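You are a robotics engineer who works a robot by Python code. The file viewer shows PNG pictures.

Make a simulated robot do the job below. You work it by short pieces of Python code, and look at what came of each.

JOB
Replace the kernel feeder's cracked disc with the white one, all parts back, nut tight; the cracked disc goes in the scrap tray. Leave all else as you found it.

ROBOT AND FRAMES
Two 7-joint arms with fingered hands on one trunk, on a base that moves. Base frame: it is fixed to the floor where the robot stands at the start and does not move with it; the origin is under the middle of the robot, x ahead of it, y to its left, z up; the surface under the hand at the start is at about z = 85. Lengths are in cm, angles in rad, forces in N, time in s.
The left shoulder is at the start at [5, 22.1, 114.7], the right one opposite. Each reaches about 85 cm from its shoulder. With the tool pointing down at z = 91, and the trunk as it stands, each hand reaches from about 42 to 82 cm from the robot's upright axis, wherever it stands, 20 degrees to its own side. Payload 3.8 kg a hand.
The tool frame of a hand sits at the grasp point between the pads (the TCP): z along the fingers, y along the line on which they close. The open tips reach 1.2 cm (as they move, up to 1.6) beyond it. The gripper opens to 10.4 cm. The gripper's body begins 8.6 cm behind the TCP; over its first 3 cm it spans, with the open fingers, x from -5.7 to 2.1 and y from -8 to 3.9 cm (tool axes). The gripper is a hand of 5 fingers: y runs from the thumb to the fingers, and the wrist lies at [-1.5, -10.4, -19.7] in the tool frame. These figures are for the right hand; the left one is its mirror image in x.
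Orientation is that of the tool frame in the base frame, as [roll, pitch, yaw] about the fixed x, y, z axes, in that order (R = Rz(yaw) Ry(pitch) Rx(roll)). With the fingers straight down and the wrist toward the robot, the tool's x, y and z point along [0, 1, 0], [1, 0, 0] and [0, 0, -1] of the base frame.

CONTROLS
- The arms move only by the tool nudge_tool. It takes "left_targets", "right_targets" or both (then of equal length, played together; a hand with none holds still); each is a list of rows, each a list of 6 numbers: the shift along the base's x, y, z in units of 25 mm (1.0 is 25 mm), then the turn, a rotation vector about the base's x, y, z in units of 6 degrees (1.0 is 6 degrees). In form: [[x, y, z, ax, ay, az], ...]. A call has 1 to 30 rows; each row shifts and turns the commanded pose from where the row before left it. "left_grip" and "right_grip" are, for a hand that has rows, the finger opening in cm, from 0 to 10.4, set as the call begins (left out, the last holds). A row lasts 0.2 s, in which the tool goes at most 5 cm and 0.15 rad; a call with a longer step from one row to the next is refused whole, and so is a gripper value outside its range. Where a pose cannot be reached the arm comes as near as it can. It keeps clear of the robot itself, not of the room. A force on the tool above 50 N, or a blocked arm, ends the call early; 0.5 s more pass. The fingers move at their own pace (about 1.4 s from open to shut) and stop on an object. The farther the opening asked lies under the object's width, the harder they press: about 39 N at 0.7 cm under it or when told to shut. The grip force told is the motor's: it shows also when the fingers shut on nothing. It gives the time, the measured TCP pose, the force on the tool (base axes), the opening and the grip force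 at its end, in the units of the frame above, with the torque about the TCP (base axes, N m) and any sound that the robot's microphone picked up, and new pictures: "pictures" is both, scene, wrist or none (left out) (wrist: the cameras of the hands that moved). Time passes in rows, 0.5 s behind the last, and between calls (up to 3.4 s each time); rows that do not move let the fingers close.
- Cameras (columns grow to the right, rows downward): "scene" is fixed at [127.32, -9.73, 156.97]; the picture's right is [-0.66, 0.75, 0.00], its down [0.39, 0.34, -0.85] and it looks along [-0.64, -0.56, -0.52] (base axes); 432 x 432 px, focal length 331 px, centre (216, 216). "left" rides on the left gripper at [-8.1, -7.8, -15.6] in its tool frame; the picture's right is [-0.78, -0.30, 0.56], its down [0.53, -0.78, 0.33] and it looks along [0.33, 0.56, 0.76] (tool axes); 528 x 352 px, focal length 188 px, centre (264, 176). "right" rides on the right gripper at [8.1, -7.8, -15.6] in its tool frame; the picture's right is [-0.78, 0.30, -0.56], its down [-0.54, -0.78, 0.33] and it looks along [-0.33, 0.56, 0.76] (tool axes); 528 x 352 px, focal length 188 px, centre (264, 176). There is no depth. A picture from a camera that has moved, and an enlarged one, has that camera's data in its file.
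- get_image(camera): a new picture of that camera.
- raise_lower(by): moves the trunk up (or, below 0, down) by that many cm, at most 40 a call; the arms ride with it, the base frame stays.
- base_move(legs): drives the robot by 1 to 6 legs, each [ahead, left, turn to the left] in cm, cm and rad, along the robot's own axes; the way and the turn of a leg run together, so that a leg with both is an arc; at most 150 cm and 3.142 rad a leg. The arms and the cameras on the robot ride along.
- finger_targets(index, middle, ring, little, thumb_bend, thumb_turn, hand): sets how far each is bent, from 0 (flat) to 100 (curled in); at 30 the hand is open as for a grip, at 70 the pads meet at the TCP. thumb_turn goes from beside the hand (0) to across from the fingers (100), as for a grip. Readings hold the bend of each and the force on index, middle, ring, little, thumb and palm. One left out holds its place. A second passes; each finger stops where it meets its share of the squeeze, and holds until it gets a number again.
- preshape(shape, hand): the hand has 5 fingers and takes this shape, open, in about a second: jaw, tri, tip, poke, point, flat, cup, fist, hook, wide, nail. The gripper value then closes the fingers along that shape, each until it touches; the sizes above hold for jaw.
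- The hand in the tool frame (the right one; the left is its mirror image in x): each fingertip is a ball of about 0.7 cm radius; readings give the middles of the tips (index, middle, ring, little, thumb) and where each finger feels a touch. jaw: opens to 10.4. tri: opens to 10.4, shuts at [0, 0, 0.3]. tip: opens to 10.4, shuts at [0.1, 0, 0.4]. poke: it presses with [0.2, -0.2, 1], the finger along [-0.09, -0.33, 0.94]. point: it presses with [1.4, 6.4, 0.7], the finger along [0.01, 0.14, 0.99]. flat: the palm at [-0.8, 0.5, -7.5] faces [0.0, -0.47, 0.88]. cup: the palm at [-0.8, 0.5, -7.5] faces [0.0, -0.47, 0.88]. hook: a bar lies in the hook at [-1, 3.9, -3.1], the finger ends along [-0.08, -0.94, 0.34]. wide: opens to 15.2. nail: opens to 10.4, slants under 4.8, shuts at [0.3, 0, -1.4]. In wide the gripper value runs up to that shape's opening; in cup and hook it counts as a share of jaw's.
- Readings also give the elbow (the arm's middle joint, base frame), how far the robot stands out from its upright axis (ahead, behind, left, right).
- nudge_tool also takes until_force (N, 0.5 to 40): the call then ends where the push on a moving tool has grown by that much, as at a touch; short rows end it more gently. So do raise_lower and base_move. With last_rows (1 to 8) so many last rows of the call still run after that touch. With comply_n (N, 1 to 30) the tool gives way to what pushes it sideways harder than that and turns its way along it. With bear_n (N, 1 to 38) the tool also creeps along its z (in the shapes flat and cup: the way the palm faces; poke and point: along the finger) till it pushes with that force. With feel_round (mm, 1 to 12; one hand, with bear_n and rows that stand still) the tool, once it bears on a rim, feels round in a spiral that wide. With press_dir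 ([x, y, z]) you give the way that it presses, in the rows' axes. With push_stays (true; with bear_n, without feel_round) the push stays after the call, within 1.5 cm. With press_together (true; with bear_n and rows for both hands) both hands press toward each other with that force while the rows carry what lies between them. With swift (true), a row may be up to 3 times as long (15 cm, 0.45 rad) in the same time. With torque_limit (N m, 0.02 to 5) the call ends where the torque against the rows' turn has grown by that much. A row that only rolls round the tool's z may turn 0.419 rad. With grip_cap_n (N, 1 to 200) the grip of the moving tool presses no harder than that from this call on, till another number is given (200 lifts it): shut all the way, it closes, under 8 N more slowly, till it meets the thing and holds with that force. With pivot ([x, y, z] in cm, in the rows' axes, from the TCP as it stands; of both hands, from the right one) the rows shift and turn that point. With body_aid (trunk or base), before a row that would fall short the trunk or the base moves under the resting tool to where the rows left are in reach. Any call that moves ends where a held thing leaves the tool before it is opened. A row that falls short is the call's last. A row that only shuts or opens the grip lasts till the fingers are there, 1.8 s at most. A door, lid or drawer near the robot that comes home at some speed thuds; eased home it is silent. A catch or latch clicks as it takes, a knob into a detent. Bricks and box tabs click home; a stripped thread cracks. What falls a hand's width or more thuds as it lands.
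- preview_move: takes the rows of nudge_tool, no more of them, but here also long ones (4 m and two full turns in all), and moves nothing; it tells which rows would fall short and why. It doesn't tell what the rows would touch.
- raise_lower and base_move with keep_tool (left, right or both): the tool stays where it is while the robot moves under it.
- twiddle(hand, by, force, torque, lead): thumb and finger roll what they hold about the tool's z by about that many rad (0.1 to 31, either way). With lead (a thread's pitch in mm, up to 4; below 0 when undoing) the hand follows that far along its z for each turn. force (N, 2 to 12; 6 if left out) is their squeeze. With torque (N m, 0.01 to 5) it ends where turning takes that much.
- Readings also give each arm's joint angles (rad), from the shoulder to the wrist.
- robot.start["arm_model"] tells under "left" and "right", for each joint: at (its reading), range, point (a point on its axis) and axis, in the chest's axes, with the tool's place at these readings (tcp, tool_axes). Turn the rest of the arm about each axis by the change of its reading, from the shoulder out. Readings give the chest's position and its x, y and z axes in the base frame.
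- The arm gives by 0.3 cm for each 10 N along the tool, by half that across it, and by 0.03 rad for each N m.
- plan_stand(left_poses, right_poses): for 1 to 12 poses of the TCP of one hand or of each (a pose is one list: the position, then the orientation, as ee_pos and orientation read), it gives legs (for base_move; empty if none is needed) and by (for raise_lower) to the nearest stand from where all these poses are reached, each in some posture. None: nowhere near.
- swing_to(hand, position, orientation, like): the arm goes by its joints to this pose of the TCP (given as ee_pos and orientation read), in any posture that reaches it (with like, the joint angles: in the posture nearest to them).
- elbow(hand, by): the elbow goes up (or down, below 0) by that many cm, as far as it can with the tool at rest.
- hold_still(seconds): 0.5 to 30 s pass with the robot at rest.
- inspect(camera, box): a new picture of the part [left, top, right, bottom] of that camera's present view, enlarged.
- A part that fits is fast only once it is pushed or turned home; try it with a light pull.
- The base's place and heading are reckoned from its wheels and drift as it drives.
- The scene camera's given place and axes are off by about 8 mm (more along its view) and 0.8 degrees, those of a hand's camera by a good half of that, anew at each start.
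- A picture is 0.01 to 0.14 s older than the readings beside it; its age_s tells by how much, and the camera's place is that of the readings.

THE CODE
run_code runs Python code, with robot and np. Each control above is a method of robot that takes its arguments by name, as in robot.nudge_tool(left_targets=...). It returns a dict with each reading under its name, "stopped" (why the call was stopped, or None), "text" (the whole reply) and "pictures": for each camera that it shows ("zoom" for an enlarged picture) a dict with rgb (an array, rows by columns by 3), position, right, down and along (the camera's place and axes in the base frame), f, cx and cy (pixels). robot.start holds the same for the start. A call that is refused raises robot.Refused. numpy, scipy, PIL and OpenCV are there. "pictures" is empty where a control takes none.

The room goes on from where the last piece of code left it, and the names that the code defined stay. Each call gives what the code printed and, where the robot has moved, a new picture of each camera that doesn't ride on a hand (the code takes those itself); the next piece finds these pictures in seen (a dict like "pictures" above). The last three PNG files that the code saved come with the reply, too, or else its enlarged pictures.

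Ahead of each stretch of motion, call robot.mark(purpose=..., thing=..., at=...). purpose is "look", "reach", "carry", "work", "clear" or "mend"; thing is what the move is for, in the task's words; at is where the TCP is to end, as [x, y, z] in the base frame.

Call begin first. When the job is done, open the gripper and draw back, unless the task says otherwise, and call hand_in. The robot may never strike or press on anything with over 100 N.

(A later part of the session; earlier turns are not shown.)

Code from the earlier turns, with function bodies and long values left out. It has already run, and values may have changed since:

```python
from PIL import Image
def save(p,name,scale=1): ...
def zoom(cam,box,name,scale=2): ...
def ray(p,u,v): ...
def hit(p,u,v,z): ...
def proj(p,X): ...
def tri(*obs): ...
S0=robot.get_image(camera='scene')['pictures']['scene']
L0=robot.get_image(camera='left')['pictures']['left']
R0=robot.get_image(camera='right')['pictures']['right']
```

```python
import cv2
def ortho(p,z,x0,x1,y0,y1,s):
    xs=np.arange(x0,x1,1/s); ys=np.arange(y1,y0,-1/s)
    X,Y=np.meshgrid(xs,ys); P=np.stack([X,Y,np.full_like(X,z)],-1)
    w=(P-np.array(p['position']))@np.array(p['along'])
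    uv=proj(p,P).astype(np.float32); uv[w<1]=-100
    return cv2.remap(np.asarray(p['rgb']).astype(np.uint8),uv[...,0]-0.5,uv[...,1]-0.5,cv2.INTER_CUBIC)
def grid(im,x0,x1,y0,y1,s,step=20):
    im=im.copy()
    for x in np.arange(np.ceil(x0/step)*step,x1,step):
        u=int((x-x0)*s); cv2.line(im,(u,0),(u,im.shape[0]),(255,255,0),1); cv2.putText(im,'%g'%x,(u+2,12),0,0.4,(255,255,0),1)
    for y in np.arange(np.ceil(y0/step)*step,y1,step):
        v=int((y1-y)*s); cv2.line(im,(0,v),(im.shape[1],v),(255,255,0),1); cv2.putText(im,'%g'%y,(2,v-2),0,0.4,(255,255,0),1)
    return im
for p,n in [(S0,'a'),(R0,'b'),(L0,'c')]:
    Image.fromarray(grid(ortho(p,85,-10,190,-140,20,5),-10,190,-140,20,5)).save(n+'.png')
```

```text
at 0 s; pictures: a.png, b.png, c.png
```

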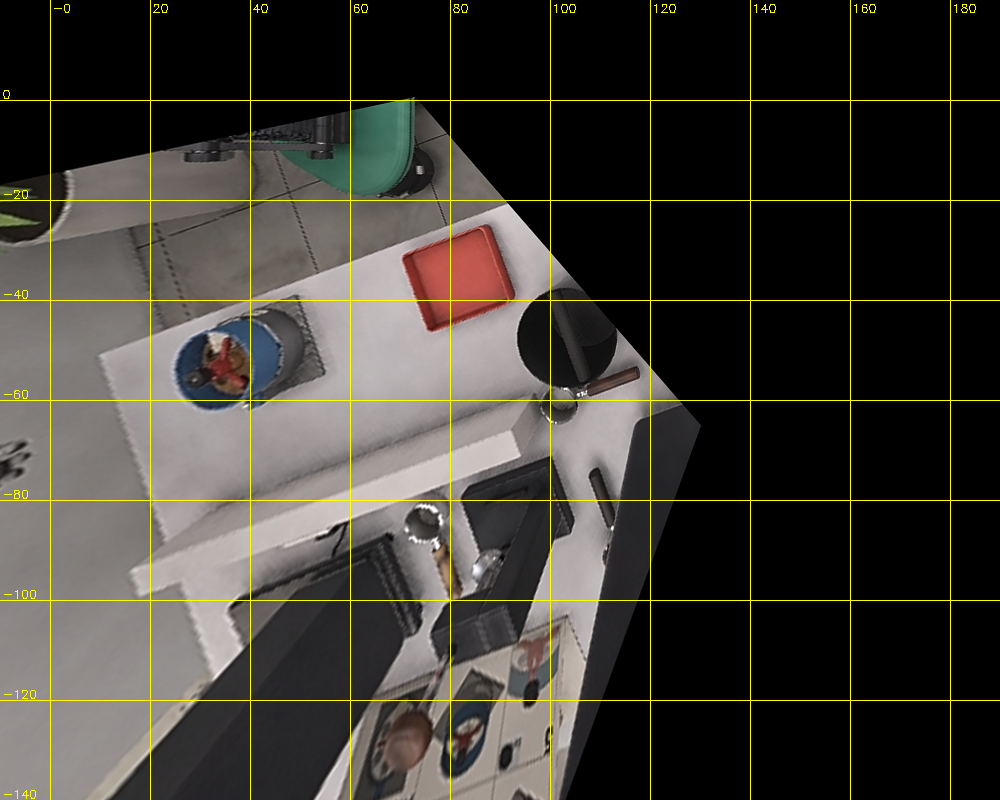

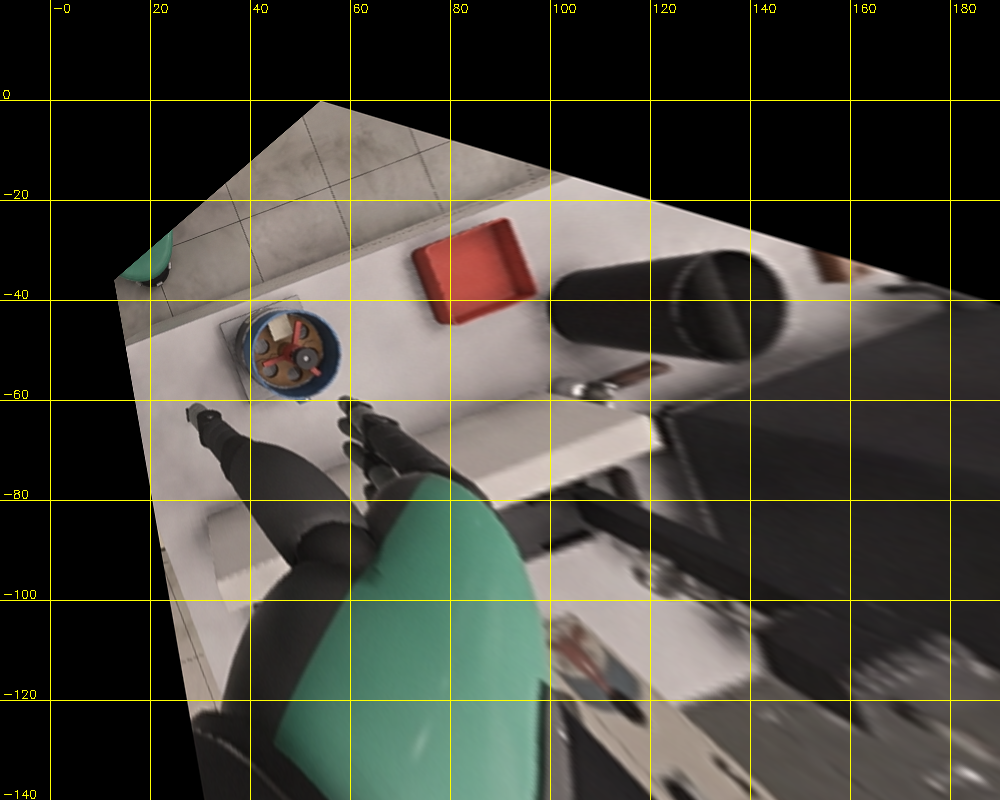

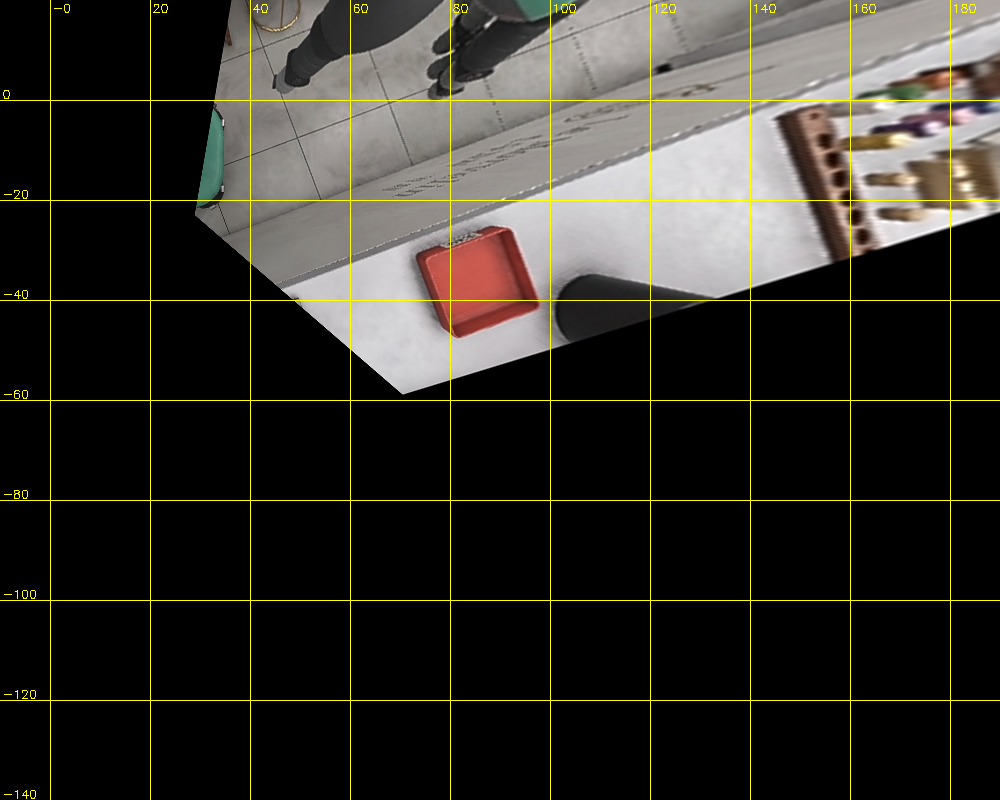

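```python
z=zoom('scene',[0,185,55,240],'a.png')
z=zoom('scene',[15,205,90,280],'b.png')
z=zoom('right',[350,120,450,180],'c.png')
```

```text
at 0 s; pictures: a.png, b.png, c.png
```

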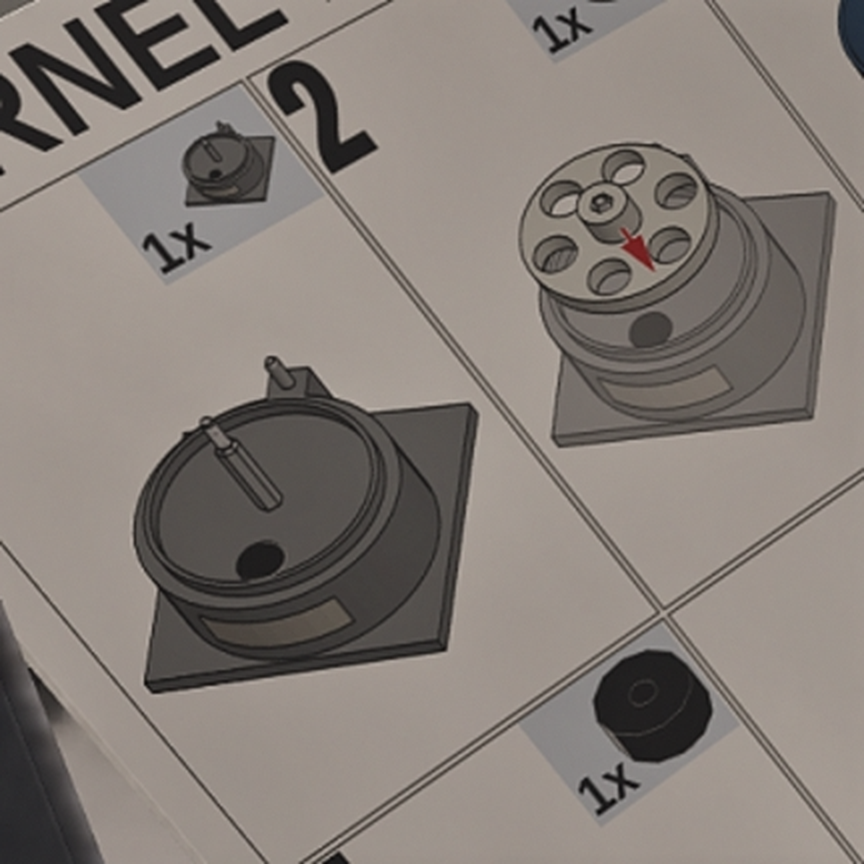

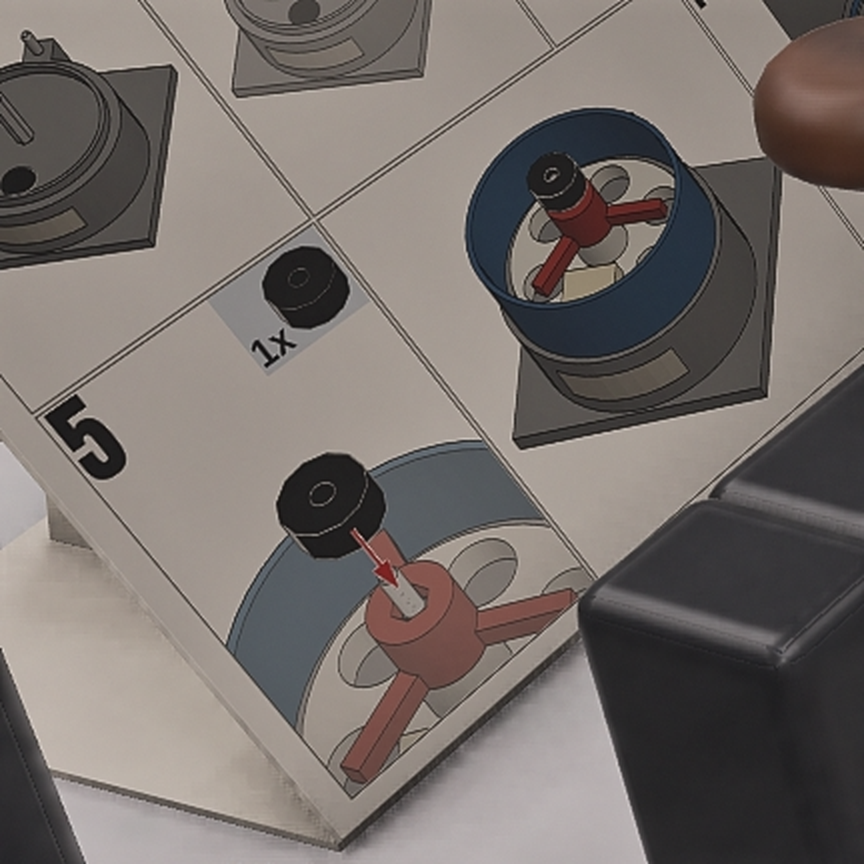

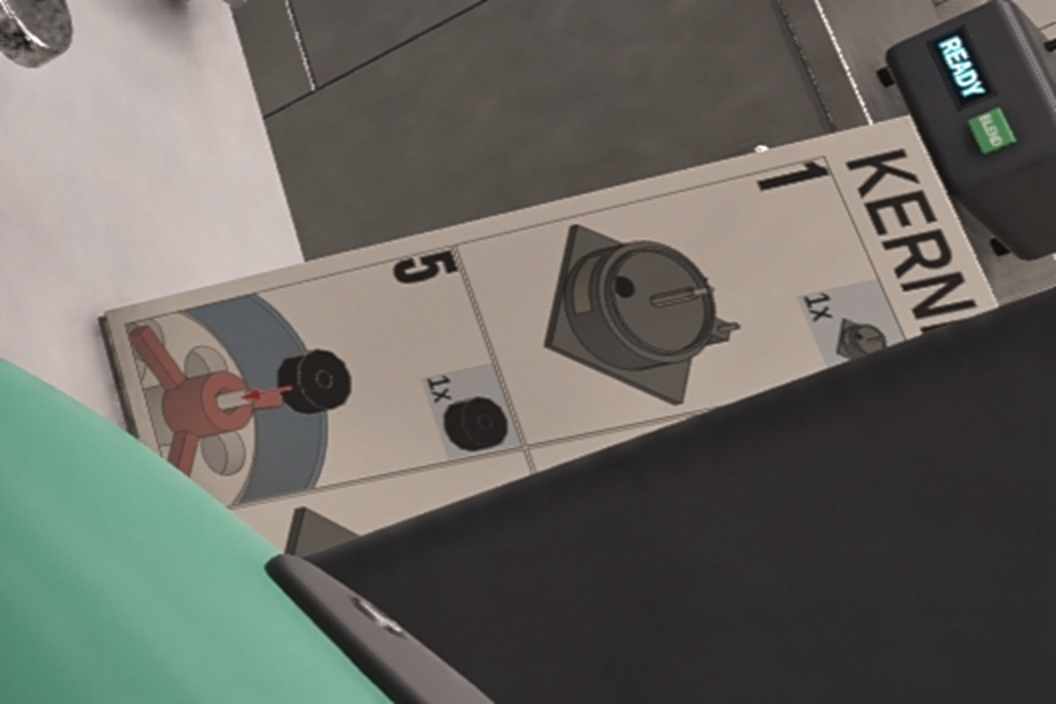

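```python
from scipy.spatial.transform import Rotation as Rot, Slerp
ST=dict(robot.start)
def upd(r):
    for k,v in r.items():
        if k not in('pictures',): ST[k]=v
    return r
def P(h): return np.array(ST[h+'_ee_pos'],float)
def RR(h): return Rot.from_euler('xyz',ST[h+'_orientation'])
RD=Rot.from_matrix(np.array([[0,1,0],[1,0,0],[0,0,-1]]).T)
def down(yaw_deg): return Rot.from_euler('z',yaw_deg,degrees=True)*RD
def yaw_of(h):
    y=RR(h).apply([0,1,0]); return np.degrees(np.arctan2(y[1],y[0]))
def path_rows(p0,r0,wps,v=3.5,w=0.12,blend=3.0,nmin=2,ease=True):
    # wps: list of (pos, Rot or None); corners are rounded; speed eases in and out
    ps=[np.array(p0,float)]; rs=[r0]
    for p,r in wps: ps.append(np.array(p,float)); rs.append(r if r is not None else rs[-1])
    c=[max(np.linalg.norm(ps[i+1]-ps[i])/v,(rs[i+1]*rs[i].inv()).magnitude()/w,1e-3) for i in range(len(ps)-1)]
    T=np.r_[0,np.cumsum(c)]; tt=np.linspace(0,T[-1],600)
    X=np.stack([np.interp(tt,T,[p[k] for p in ps]) for k in range(3)],1)
    if blend>0 and len(ps)>2:
        k=int(min(blend/v,min(c)*0.8)/(tt[1]-tt[0]))
        if k>1:
            Xp=np.r_[2*X[0]-X[k:0:-1],X,2*X[-1]-X[-2:-k-2:-1]]
            X=np.stack([np.convolve(Xp[:,j],np.ones(2*k+1)/(2*k+1),'valid') for j in range(3)],1)
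    n=max(nmin,int(np.ceil(T[-1]+(1.2 if ease else 0))))
    wt=np.ones(n)
    if ease and n>=3: wt[0]=wt[-1]=0.45
    u=np.r_[0,np.cumsum(wt)]/wt.sum()*T[-1]; u=np.clip(u,0,T[-1])
    Xs=np.stack([np.interp(u,tt,X[:,j]) for j in range(3)],1)
    Rs=Slerp(T,Rot.concatenate(rs))(u)
    return [list((Xs[i+1]-Xs[i])/2.5)+list((Rs[i+1]*Rs[i].inv()).as_rotvec()/np.radians(6)) for i in range(n)]
def plan(h,wps,**k): return [[float(x) for x in r] for r in path_rows(P(h),RR(h),wps,**k)]
def brief(r,h):
    print('t',r.get('clock'),'stopped',r.get('stopped'),'| pos',r.get(h+'_ee_pos'),'yaw %.1f'%yaw_of(h),'z-axis',RR(h).apply([0,0,1]).round(3),'F',r.get(h+'_contact_force'),'T',r.get(h+'_wrist_torque'),'w',r.get(h+'_grip_width'),'gf',r.get(h+'_grasp_force'),'ff',r.get(h+'_finger forces'))
def go(h,wps,grip=None,v=3.5,w=0.12,blend=3.0,extra=0,ease=True,nmin=2,**kw):
    rows=plan(h,wps,v=v,w=w,blend=blend,ease=ease,nmin=nmin)+[[0]*6]*extra
    a={h+'_targets':rows}
    if grip is not None: a[h+'_grip']=grip
    r=upd(robot.nudge_tool(**a,**kw)); brief(r,h); return r
rows=plan('left',[([68,0,130],down(-55))])
print(len(rows)); print(robot.preview_move(left_targets=rows)['text'])
```

```text
10
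left hand would fall short: row 8, 9, 10 (row 8: the arm is stretched; short by 2.0 cm and 0.07 rad; no clear posture reaches the last pose from here; it does with the base 10.0 cm ahead and 0.0 to the left and the trunk moved by 15.0; with body_aid the robot looks for a place from which the rows are in reach)
left fingertips at the last pose, as now bent (base frame): [[70.8, -5.0, 129.8], [72.3, -4.1, 129.7], [73.7, -3.2, 130.1], [74.8, -2.1, 132.0], [64.6, 4.9, 129.9]]
at 0 s; pictures: scene
```

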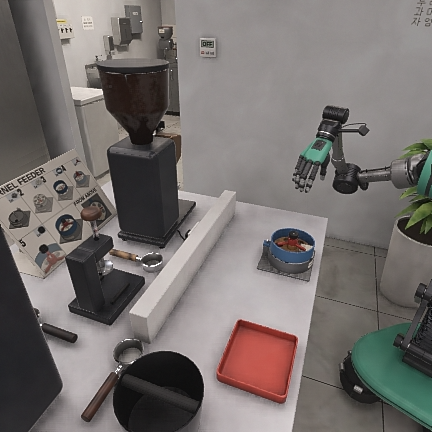

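```python
zs=zoom('scene',[250,215,325,290],'a.png'); zr=zoom('right',[160,130,280,240],'b.png')
def T2(a,b): 
    X,e=tri((zs,a[0]/2,a[1]/2),(zr,b[0]/2,b[1]/2)); return X.round(2),np.round(e,2)
print('nut top',T2((505,210),(636,269)))
print('pin top',T2((197,290),(792,372)))
print('plate corner',T2((685,757),(322,120)))
print('arm tip',T2((636,394),(458,199)))
print('arm tip2',T2((317,322),(716,264)))
for tgt,rot in [([62,-2,122],down(-55)),([66,-2,128],Rot.from_rotvec(np.radians(20)*np.array([-np.sin(np.radians(55)),-np.cos(np.radians(55)),0]))*down(-55)),([58,-5,128],down(-50))]:
    print(rot.apply([0,0,1]).round(2),rot.apply([0.33,0.56,0.76]).round(2),(tgt+rot.apply([-8.1,-7.8,-15.6])).round(1))
    print(robot.preview_move(left_targets=plan('left',[(tgt,rot)]))['text'][:300])
def pose(p,r): return [float(x) for x in list(p)+list(r.as_euler('xyz'))]
print(robot.plan_stand(right_poses=[pose([44.5,-49.5,96],down(-30)),pose([44.5,-49.5,106],down(-30)),pose([82,-35,89],down(-10)),pose([82,-35,96],down(-10))])['text'])
```

```text
nut top (array([ 44.13, -48.76,  96.33]), array([0.03, 0.03]))
pin top (array([ 47.14, -56.65,  91.55]), array([0.11, 0.11]))
plate corner (array([ 49.1 , -38.87,  85.27]), array([0.04, 0.04]))
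arm tip (array([ 44.93, -43.73,  92.83]), array([0.04, 0.04]))
arm tip2 (array([ 48.14, -52.01,  93.08]), array([0.01, 0.01]))
[ 0.  0. -1.] [ 0.59 -0.27 -0.76] [ 50.9  -0.3 137.6]
every row is in reach
left fingertips at the last pose, as now bent (base frame): [[64.8, -7.1, 121.8], [66.2, -6.2, 121.7], [67.7, -5.3, 122.1], [68.7, -4.2, 124.0], [58.5, 2.9, 121.9]]
[ 0.2  -0.28 -0.94] [ 0.72 -0.45 -0.52] [ 52.1   3.7 140. ]
every row is in reach
left fingertips at the last pose, as now bent (base frame): [[68.6, -6.9, 129.7], [70.1, -6.0, 129.7], [71.5, -5.0, 130.1], [72.2, -3.4, 131.8], [62.8, 2.5, 125.8]]
[ 0.  0. -1.] [ 0.61 -0.22 -0.76] [ 46.8  -4.2 143.6]
every row is in reach
left fingertips at the last pose, as now bent (base frame): [[61.2, -9.8, 127.8], [62.6, -8.8, 127.7], [63.9, -7.8, 128.1], [64.9, -6.6, 130.0], [54.1, -0.5, 127.9]]
legs: [[22.5, 7.5, 0.0]]
by: 0.0
at 0 s; pictures: scene, a.png, b.png
```

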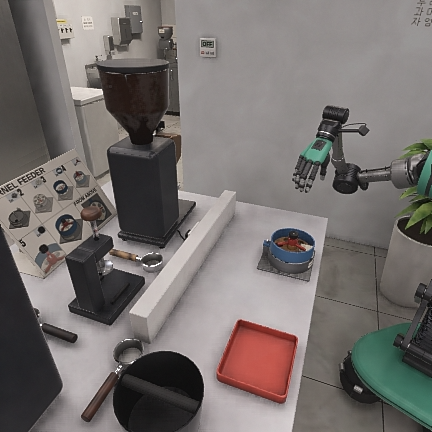

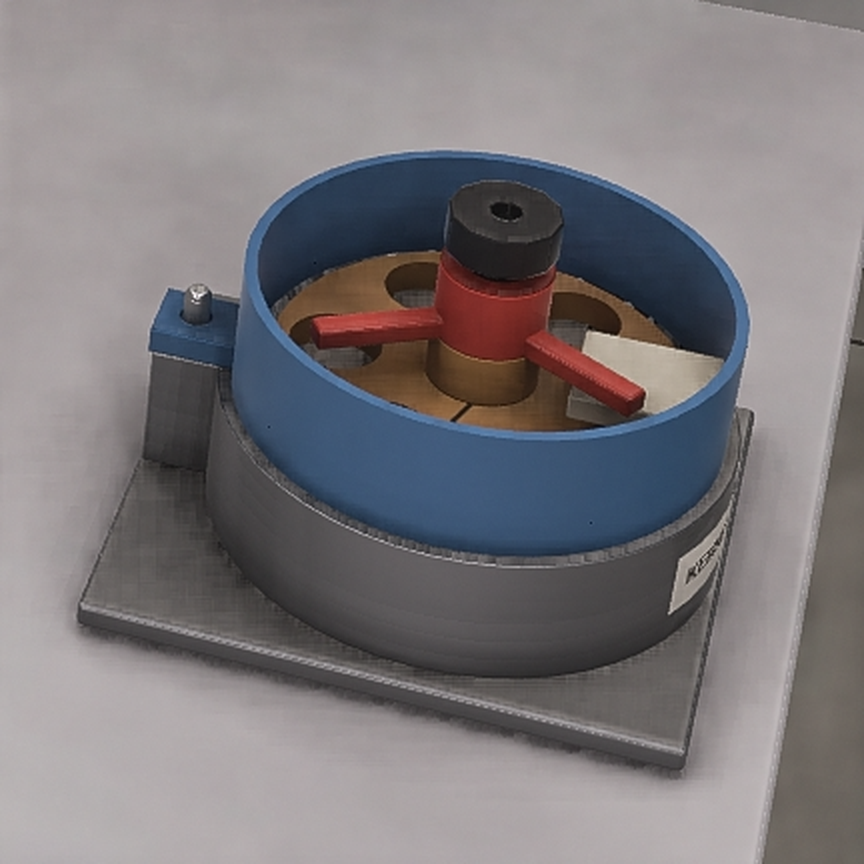

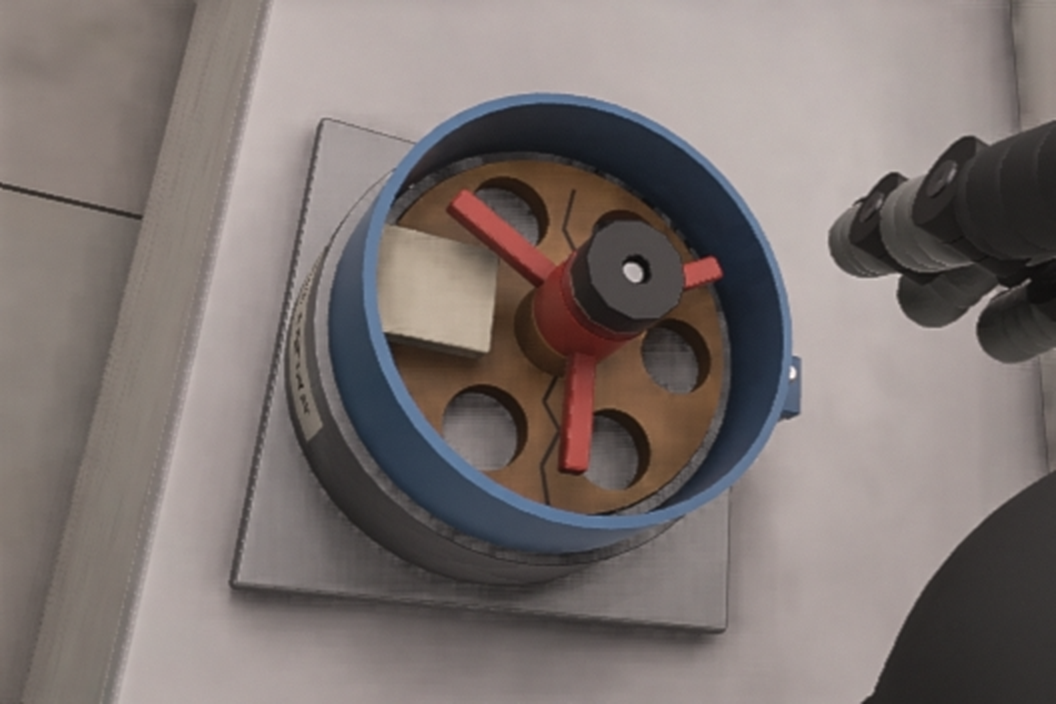

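```python
rot=Rot.from_rotvec(np.radians(15)*np.array([-np.sin(np.radians(55)),-np.cos(np.radians(55)),0]))*down(-55)
tgt=[66,-2,129]
print(robot.preview_move(left_targets=plan('left',[(tgt,rot)]))['text'][:100])
robot.mark(purpose='look',thing='white disc',at=tgt)
r=go('left',[(tgt,rot)],pictures='wrist')
L1=r['pictures']['left']; save(L1,'a.png',2)
```

```text
every row is in reach
left fingertips at the last pose, as now bent (base frame): [[68.7, -7.0, 130.
t 2.9 stopped None | pos [65.85, -1.98, 128.68] yaw -54.6 z-axis [ 0.146 -0.212 -0.966] F [0.8, 0.0, -0.3] T [0.02, -0.03, -0.05] w 10.39 gf 0.1 ff [0.1, 0.0, 0.1, 0.0, 0.0, 0.1]
at 3 s; pictures: scene, a.png
```

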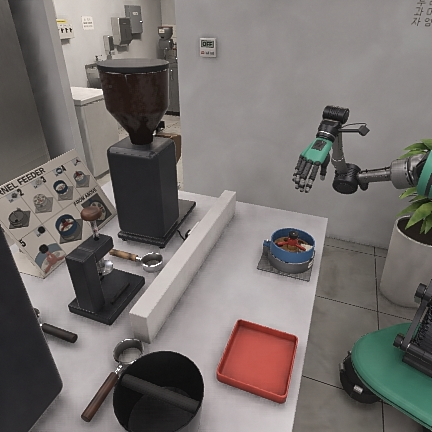

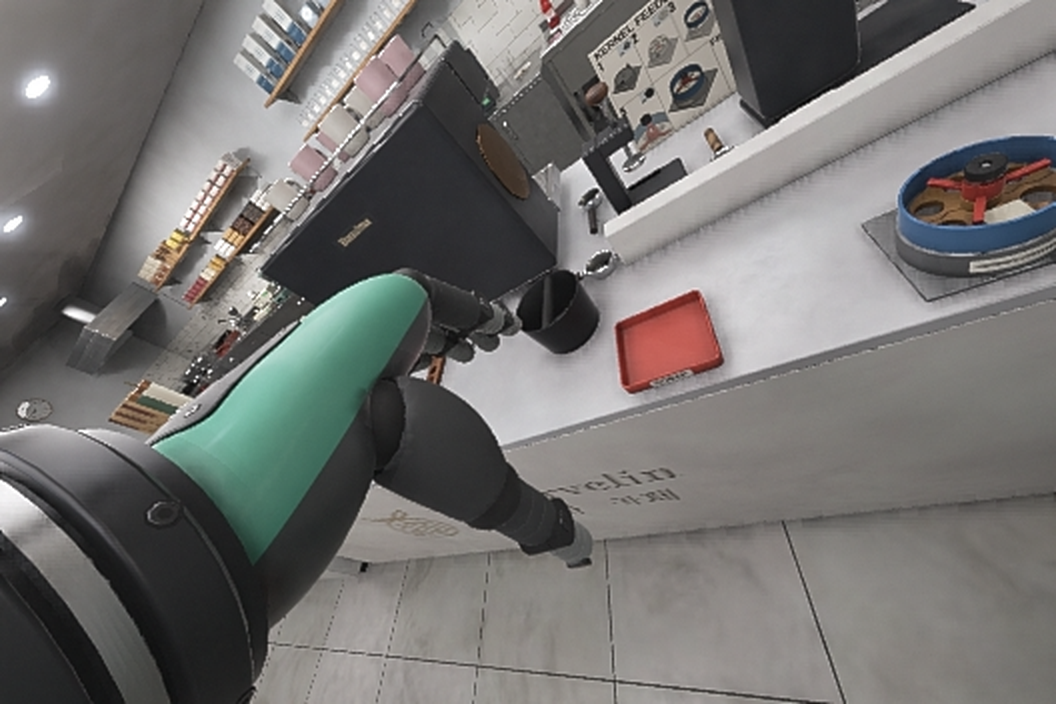

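```python
z=zoom('left',[205,110,330,210],'a.png')
z=zoom('left',[260,0,410,130],'b.png')
z=zoom('left',[390,0,528,160],'c.png')
```

```text
at 3 s; pictures: a.png, b.png, c.png
```

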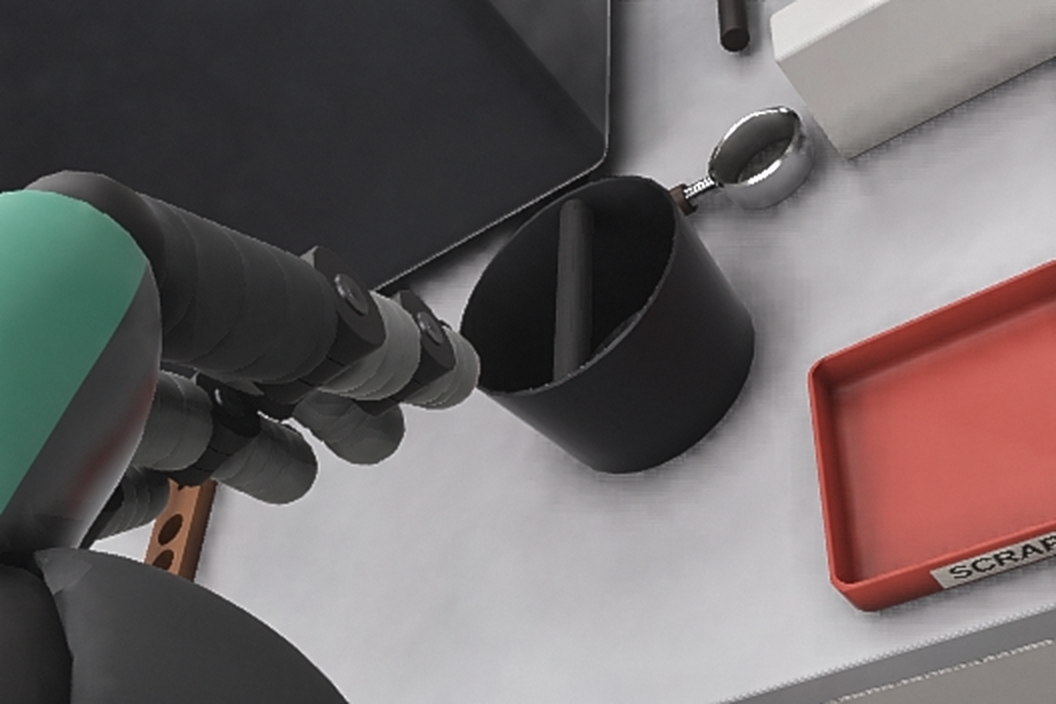

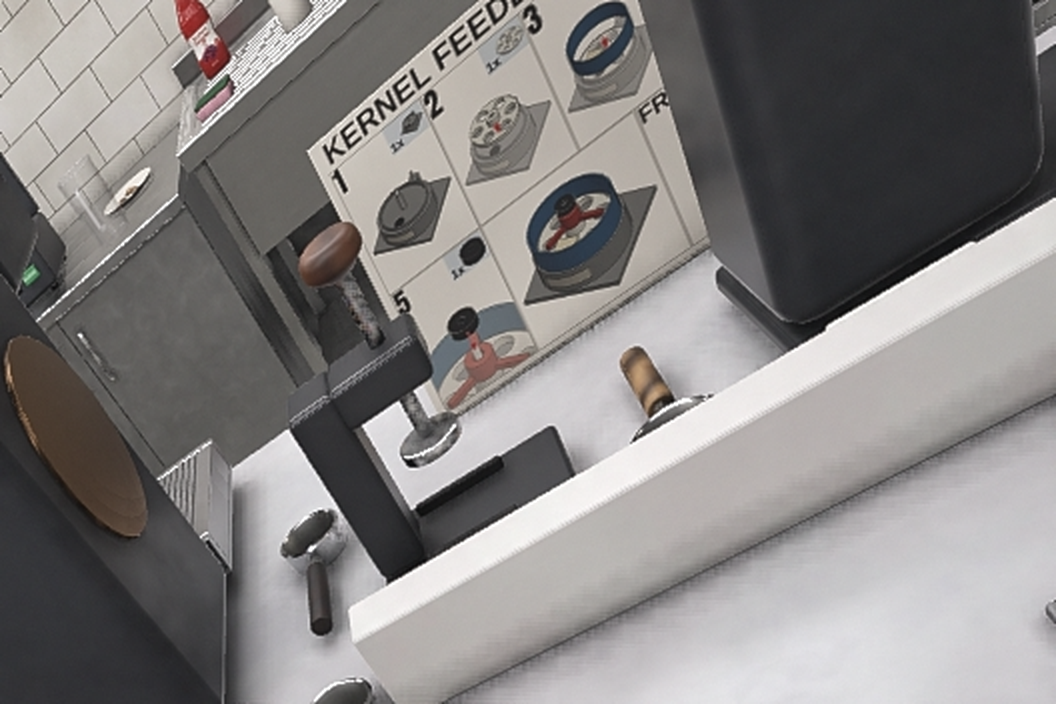

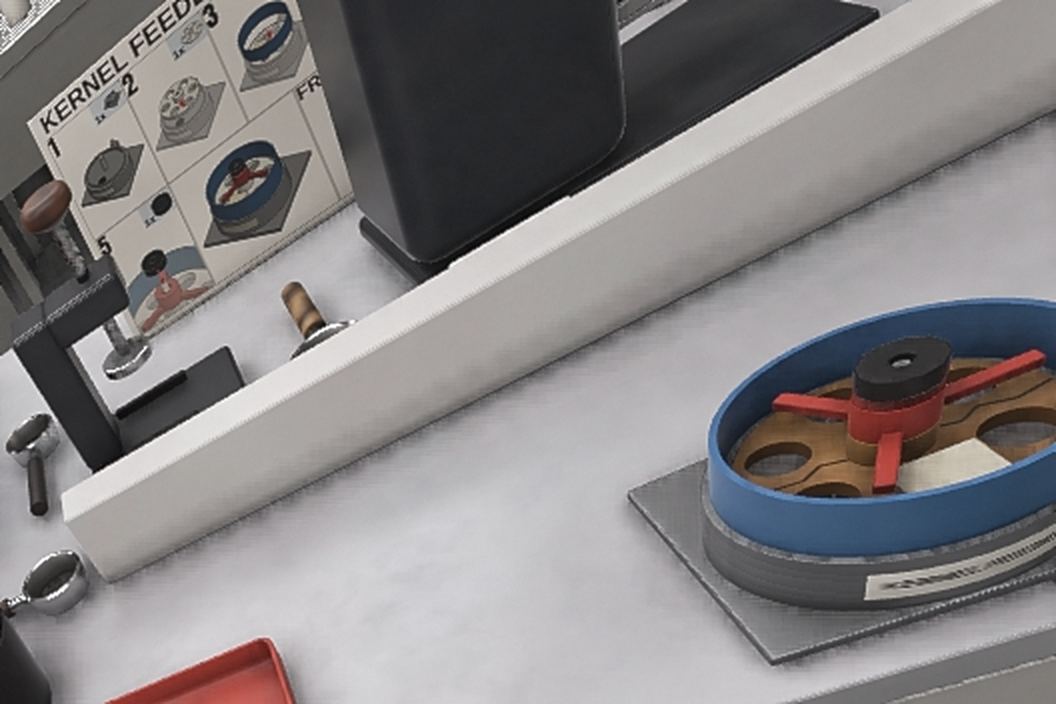

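```python
z=zoom('left',[235,0,305,55],'a.png')
z=zoom('left',[0,100,160,230],'b.png')
Image.fromarray(grid(ortho(L1,85,-10,190,-140,20,5),-10,190,-140,20,5)).save('c.png')
```

```text
at 3 s; pictures: a.png, b.png, c.png
```

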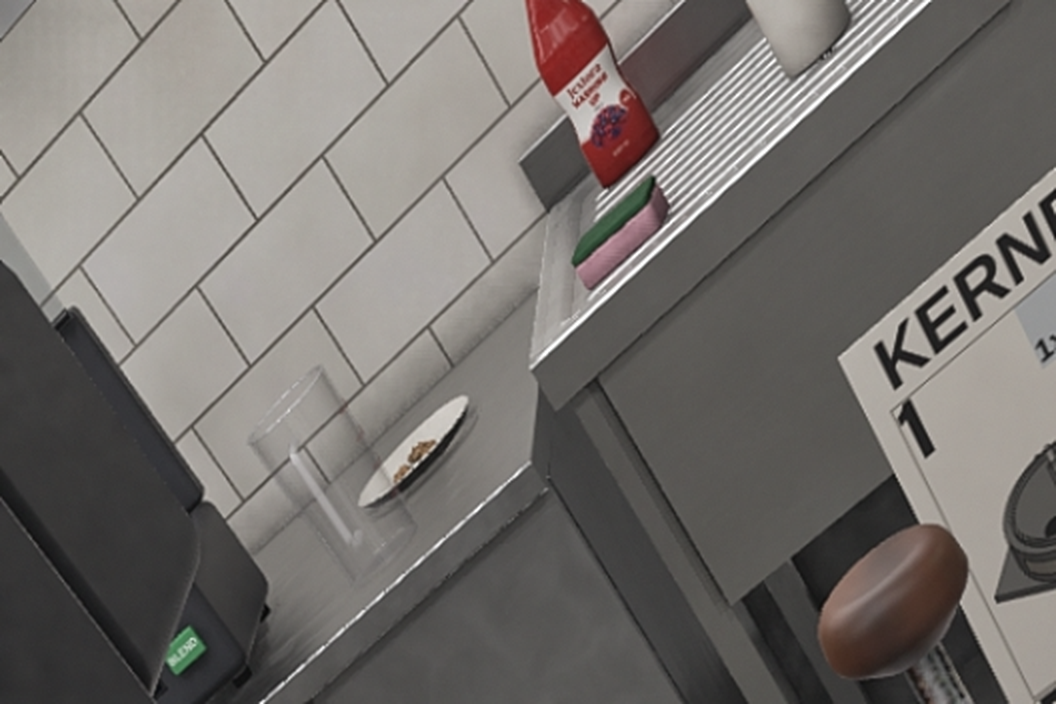

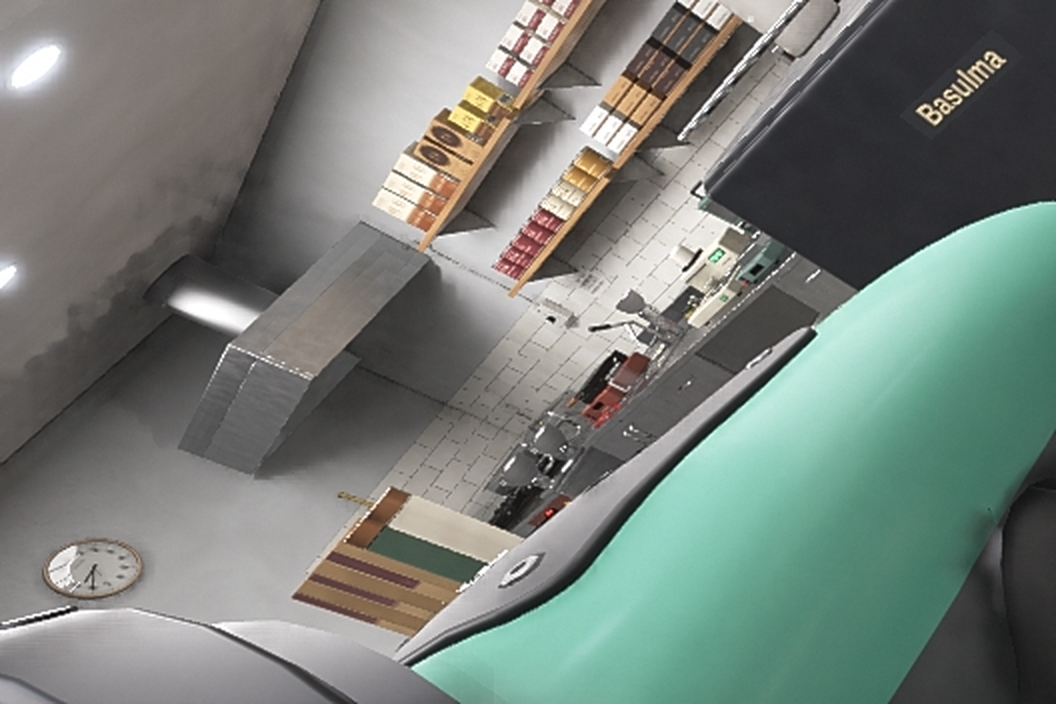

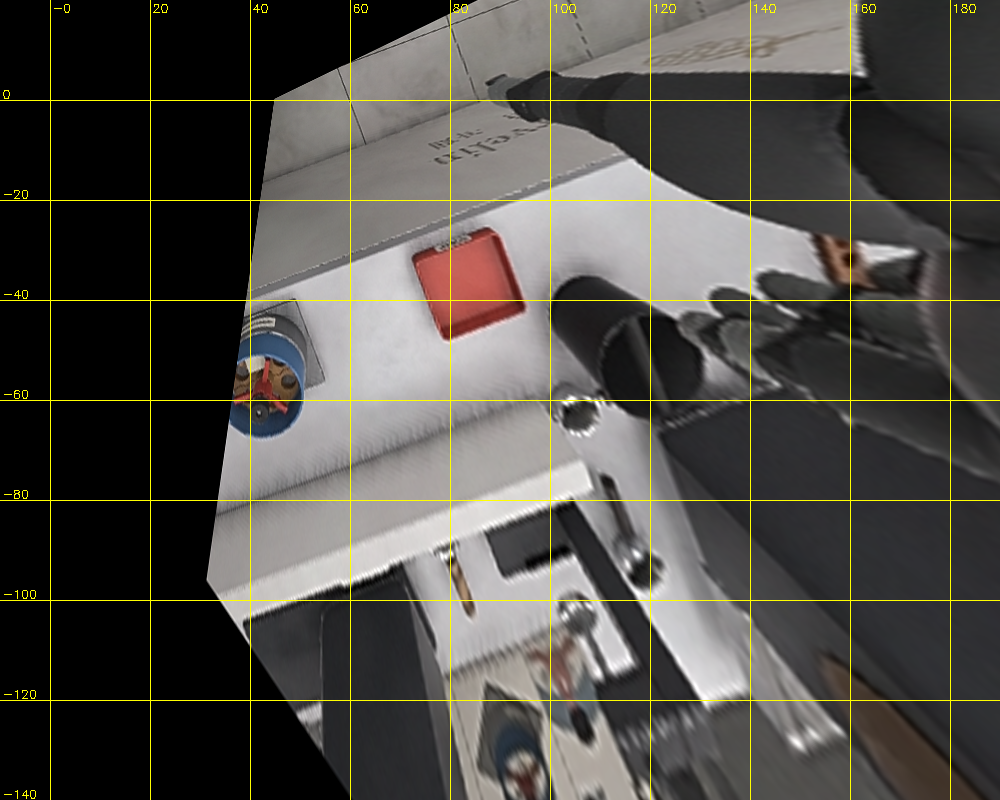

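```python
z=zoom('scene',[80,140,200,260],'a.png')
z=zoom('scene',[300,200,432,332],'b.png')
z=zoom('right',[300,180,528,352],'c.png')
```

```text
at 3 s; pictures: a.png, b.png, c.png
```

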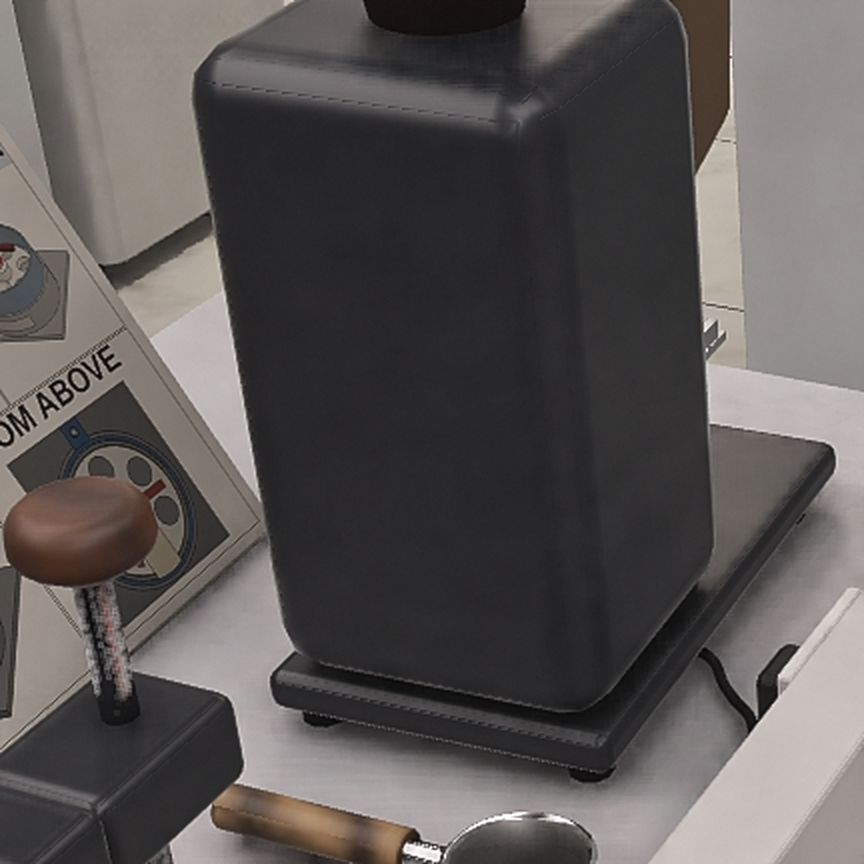

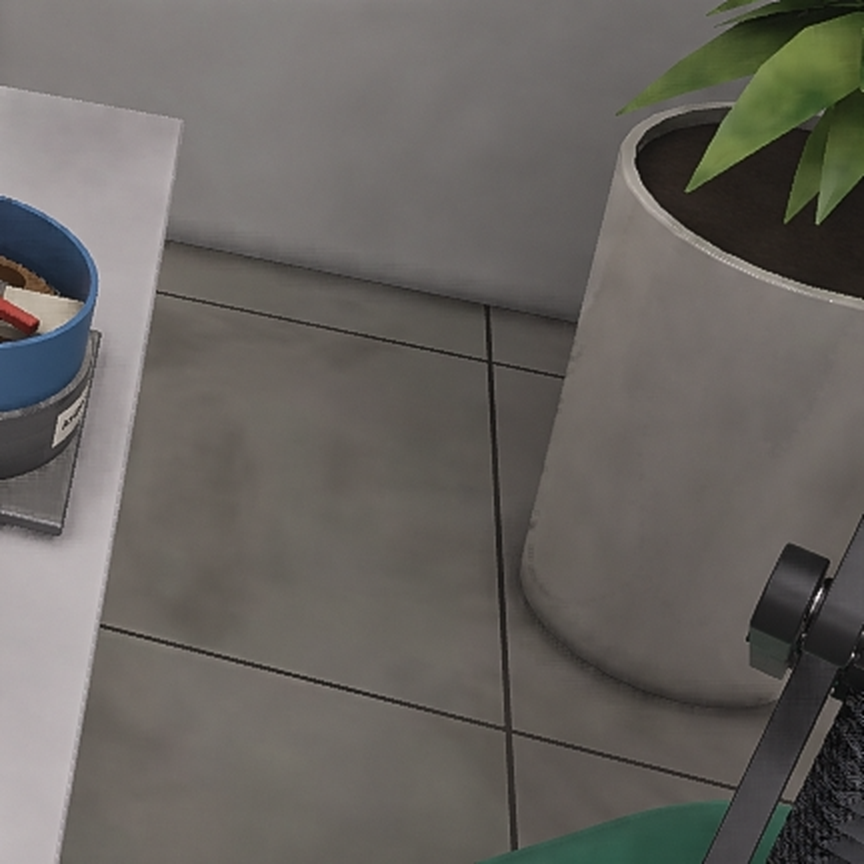

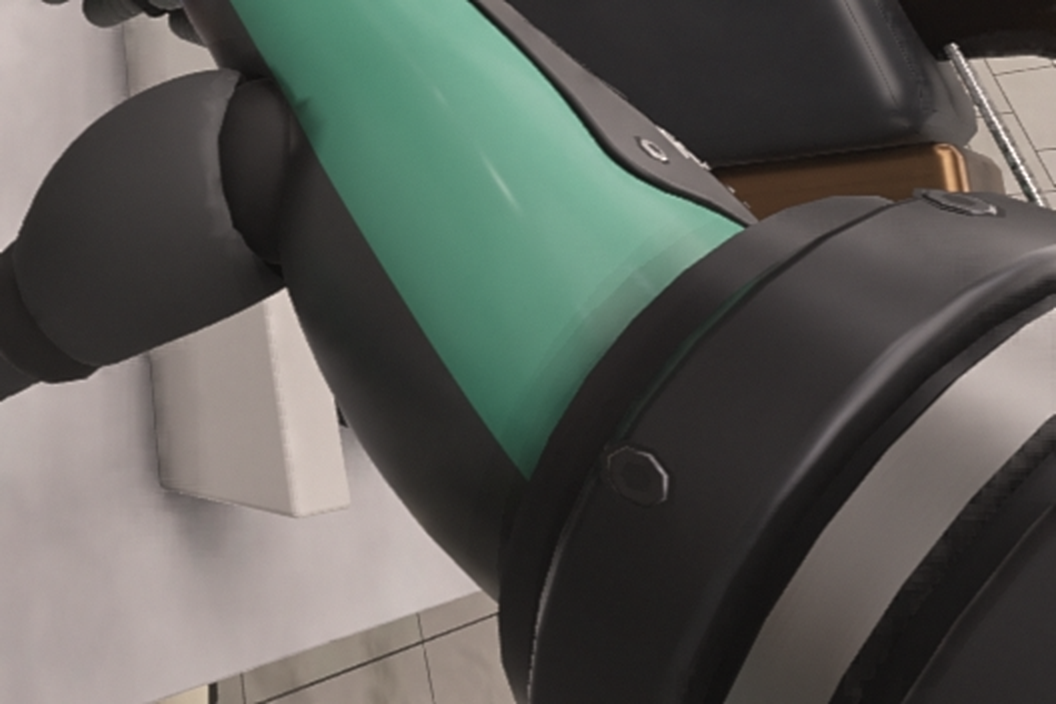

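```python
from scipy.optimize import least_squares
AM=robot.start['arm_model']
def fk(h,q,chest=None):
    m=AM[h]; Rm=np.eye(3); t=np.zeros(3); pts=[]
    for i in range(7):
        a=np.array(m['axis'][i]); a/=np.linalg.norm(a); p=np.array(m['point'][i])
        pts.append(Rm@p+t)
        Ri=Rot.from_rotvec(a*(q[i]-m['at'][i])).as_matrix(); ti=p-Ri@p
        t=Rm@ti+t; Rm=Rm@Ri
    tcp=Rm@np.array(m['tcp'])+t; ax=Rm@np.array(m['tool_axes']).T
    cp,ca=chest if chest is not None else (np.array(ST['chest position']),np.array(ST['chest axes']).T)
    return cp+ca@tcp,ca@ax,[cp+ca@p for p in pts]
print(fk('left',ST['left_joint angles'])[0],P('left'))
def ik(h,pos,rot,q0,chest=None):
    rg=np.array(AM[h]['range']); mid=rg.mean(1); hw=(rg[:,1]-rg[:,0])/2
    def f(q):
        p,a,_=fk(h,q,chest)
        return np.r_[(p-pos),30*Rot.from_matrix(a@rot.as_matrix().T).as_rotvec(),0.15*((q-mid)/hw)**5]
    s=least_squares(f,np.clip(q0,rg[:,0]+1e-3,rg[:,1]-1e-3),bounds=(rg[:,0],rg[:,1]),max_nfev=80)
    return s.x,np.linalg.norm(s.fun[:6]),np.minimum(s.x-rg[:,0],rg[:,1]-s.x)
cp0=np.array(robot.start['chest position']); ca0=np.array(robot.start['chest axes']).T
for bx,by,bz in [(22,7.5,0),(22,7.5,8),(16,4,0),(16,4,8)]:
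    ch=(cp0+[bx,by,bz],ca0); print('base',bx,by,bz)
    for n,p,ys in [('nut',[44.1,-48.8,96],[0,-30,-60,-90]),('up',[44.1,-48.8,106],[0,-30,-60,-90]),('tray',[82,-35,89],[0,-30,-60]),('park',[62,-55,87],[0,-30,-60,-90]),('park2',[26,-58,87],[-30,-60,-90])]:
        out=[]
        for y in ys:
            q,e,mg=ik('right',np.array(p),down(y),np.array(ST['right_joint angles']),ch)
            out.append('%d: e%.1f m%.2f(j%d)'%(y,e,mg.min(),mg.argmin()+1))
        print('  ',n,out)
```

```text
[ 65.75197674  -2.05434696 128.85107068] [ 65.85  -1.98 128.68]
base 22 7.5 0
   nut ['0: e0.0 m0.42(j4)', '-30: e0.0 m0.22(j4)', '-60: e0.0 m0.11(j4)', '-90: e0.0 m0.11(j6)']
   up ['0: e0.0 m0.29(j6)', '-30: e0.0 m0.29(j4)', '-60: e0.0 m0.17(j6)', '-90: e0.0 m0.00(j6)']
   tray ['0: e0.0 m0.94(j6)', '-30: e0.0 m0.74(j6)', '-60: e0.0 m0.41(j6)']
   park ['0: e0.0 m0.73(j6)', '-30: e0.0 m0.73(j6)', '-60: e0.0 m0.61(j6)', '-90: e0.0 m0.37(j6)']
   park2 ['-30: e0.0 m0.51(j6)', '-60: e0.0 m0.44(j4)', '-90: e0.0 m0.33(j4)']
base 22 7.5 8
   nut ['0: e0.0 m0.45(j4)', '-30: e0.0 m0.25(j4)', '-60: e0.0 m0.14(j4)', '-90: e0.0 m0.15(j4)']
   up ['0: e0.0 m0.40(j6)', '-30: e0.0 m0.23(j4)', '-60: e0.0 m0.11(j4)', '-90: e0.0 m0.07(j6)']
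   tray ['0: e0.0 m1.00(j6)', '-30: e0.0 m0.78(j6)', '-60: e0.0 m0.49(j6)']
   park ['0: e0.0 m0.72(j6)', '-30: e0.0 m0.79(j6)', '-60: e0.0 m0.71(j6)', '-90: e0.0 m0.49(j6)']
   park2 ['-30: e0.0 m0.57(j2)', '-60: e0.0 m0.45(j2)', '-90: e0.0 m0.43(j2)']
base 16 4 0
   nut ['0: e0.0 m0.35(j4)', '-30: e0.0 m0.18(j4)', '-60: e0.0 m0.10(j4)', '-90: e0.0 m0.05(j6)']
   up ['0: e0.0 m0.35(j6)', '-30: e0.0 m0.25(j4)', '-60: e0.0 m0.13(j6)', '-90: e1.7 m0.00(j1)']
   tray ['0: e0.0 m0.98(j6)', '-30: e0.0 m0.70(j6)', '-60: e0.0 m0.49(j6)']
   park ['0: e0.0 m0.92(j6)', '-30: e0.0 m0.84(j4)', '-60: e0.0 m0.68(j6)', '-90: e0.0 m0.29(j6)']
   park2 ['-30: e0.0 m0.45(j4)', '-60: e0.0 m0.28(j4)', '-90: e0.0 m0.21(j4)']
base 16 4 8
   nut ['0: e0.0 m0.38(j4)', '-30: e0.0 m0.21(j4)', '-60: e0.0 m0.13(j4)', '-90: e0.0 m0.18(j6)']
   up ['0: e0.0 m0.36(j4)', '-30: e0.0 m0.18(j4)', '-60: e0.0 m0.11(j4)', '-90: e0.0 m0.02(j6)']
   tray ['0: e0.0 m1.01(j6)', '-30: e0.0 m0.80(j6)', '-60: e0.0 m0.57(j6)']
   park ['0: e0.0 m0.80(j6)', '-30: e0.0 m0.84(j6)', '-60: e0.0 m0.67(j6)', '-90: e0.0 m0.50(j6)']
   park2 ['-30: e0.0 m0.51(j2)', '-60: e0.0 m0.39(j4)', '-90: e0.0 m0.32(j4)']
at 3 s; pictures: none, as the robot has not moved
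```

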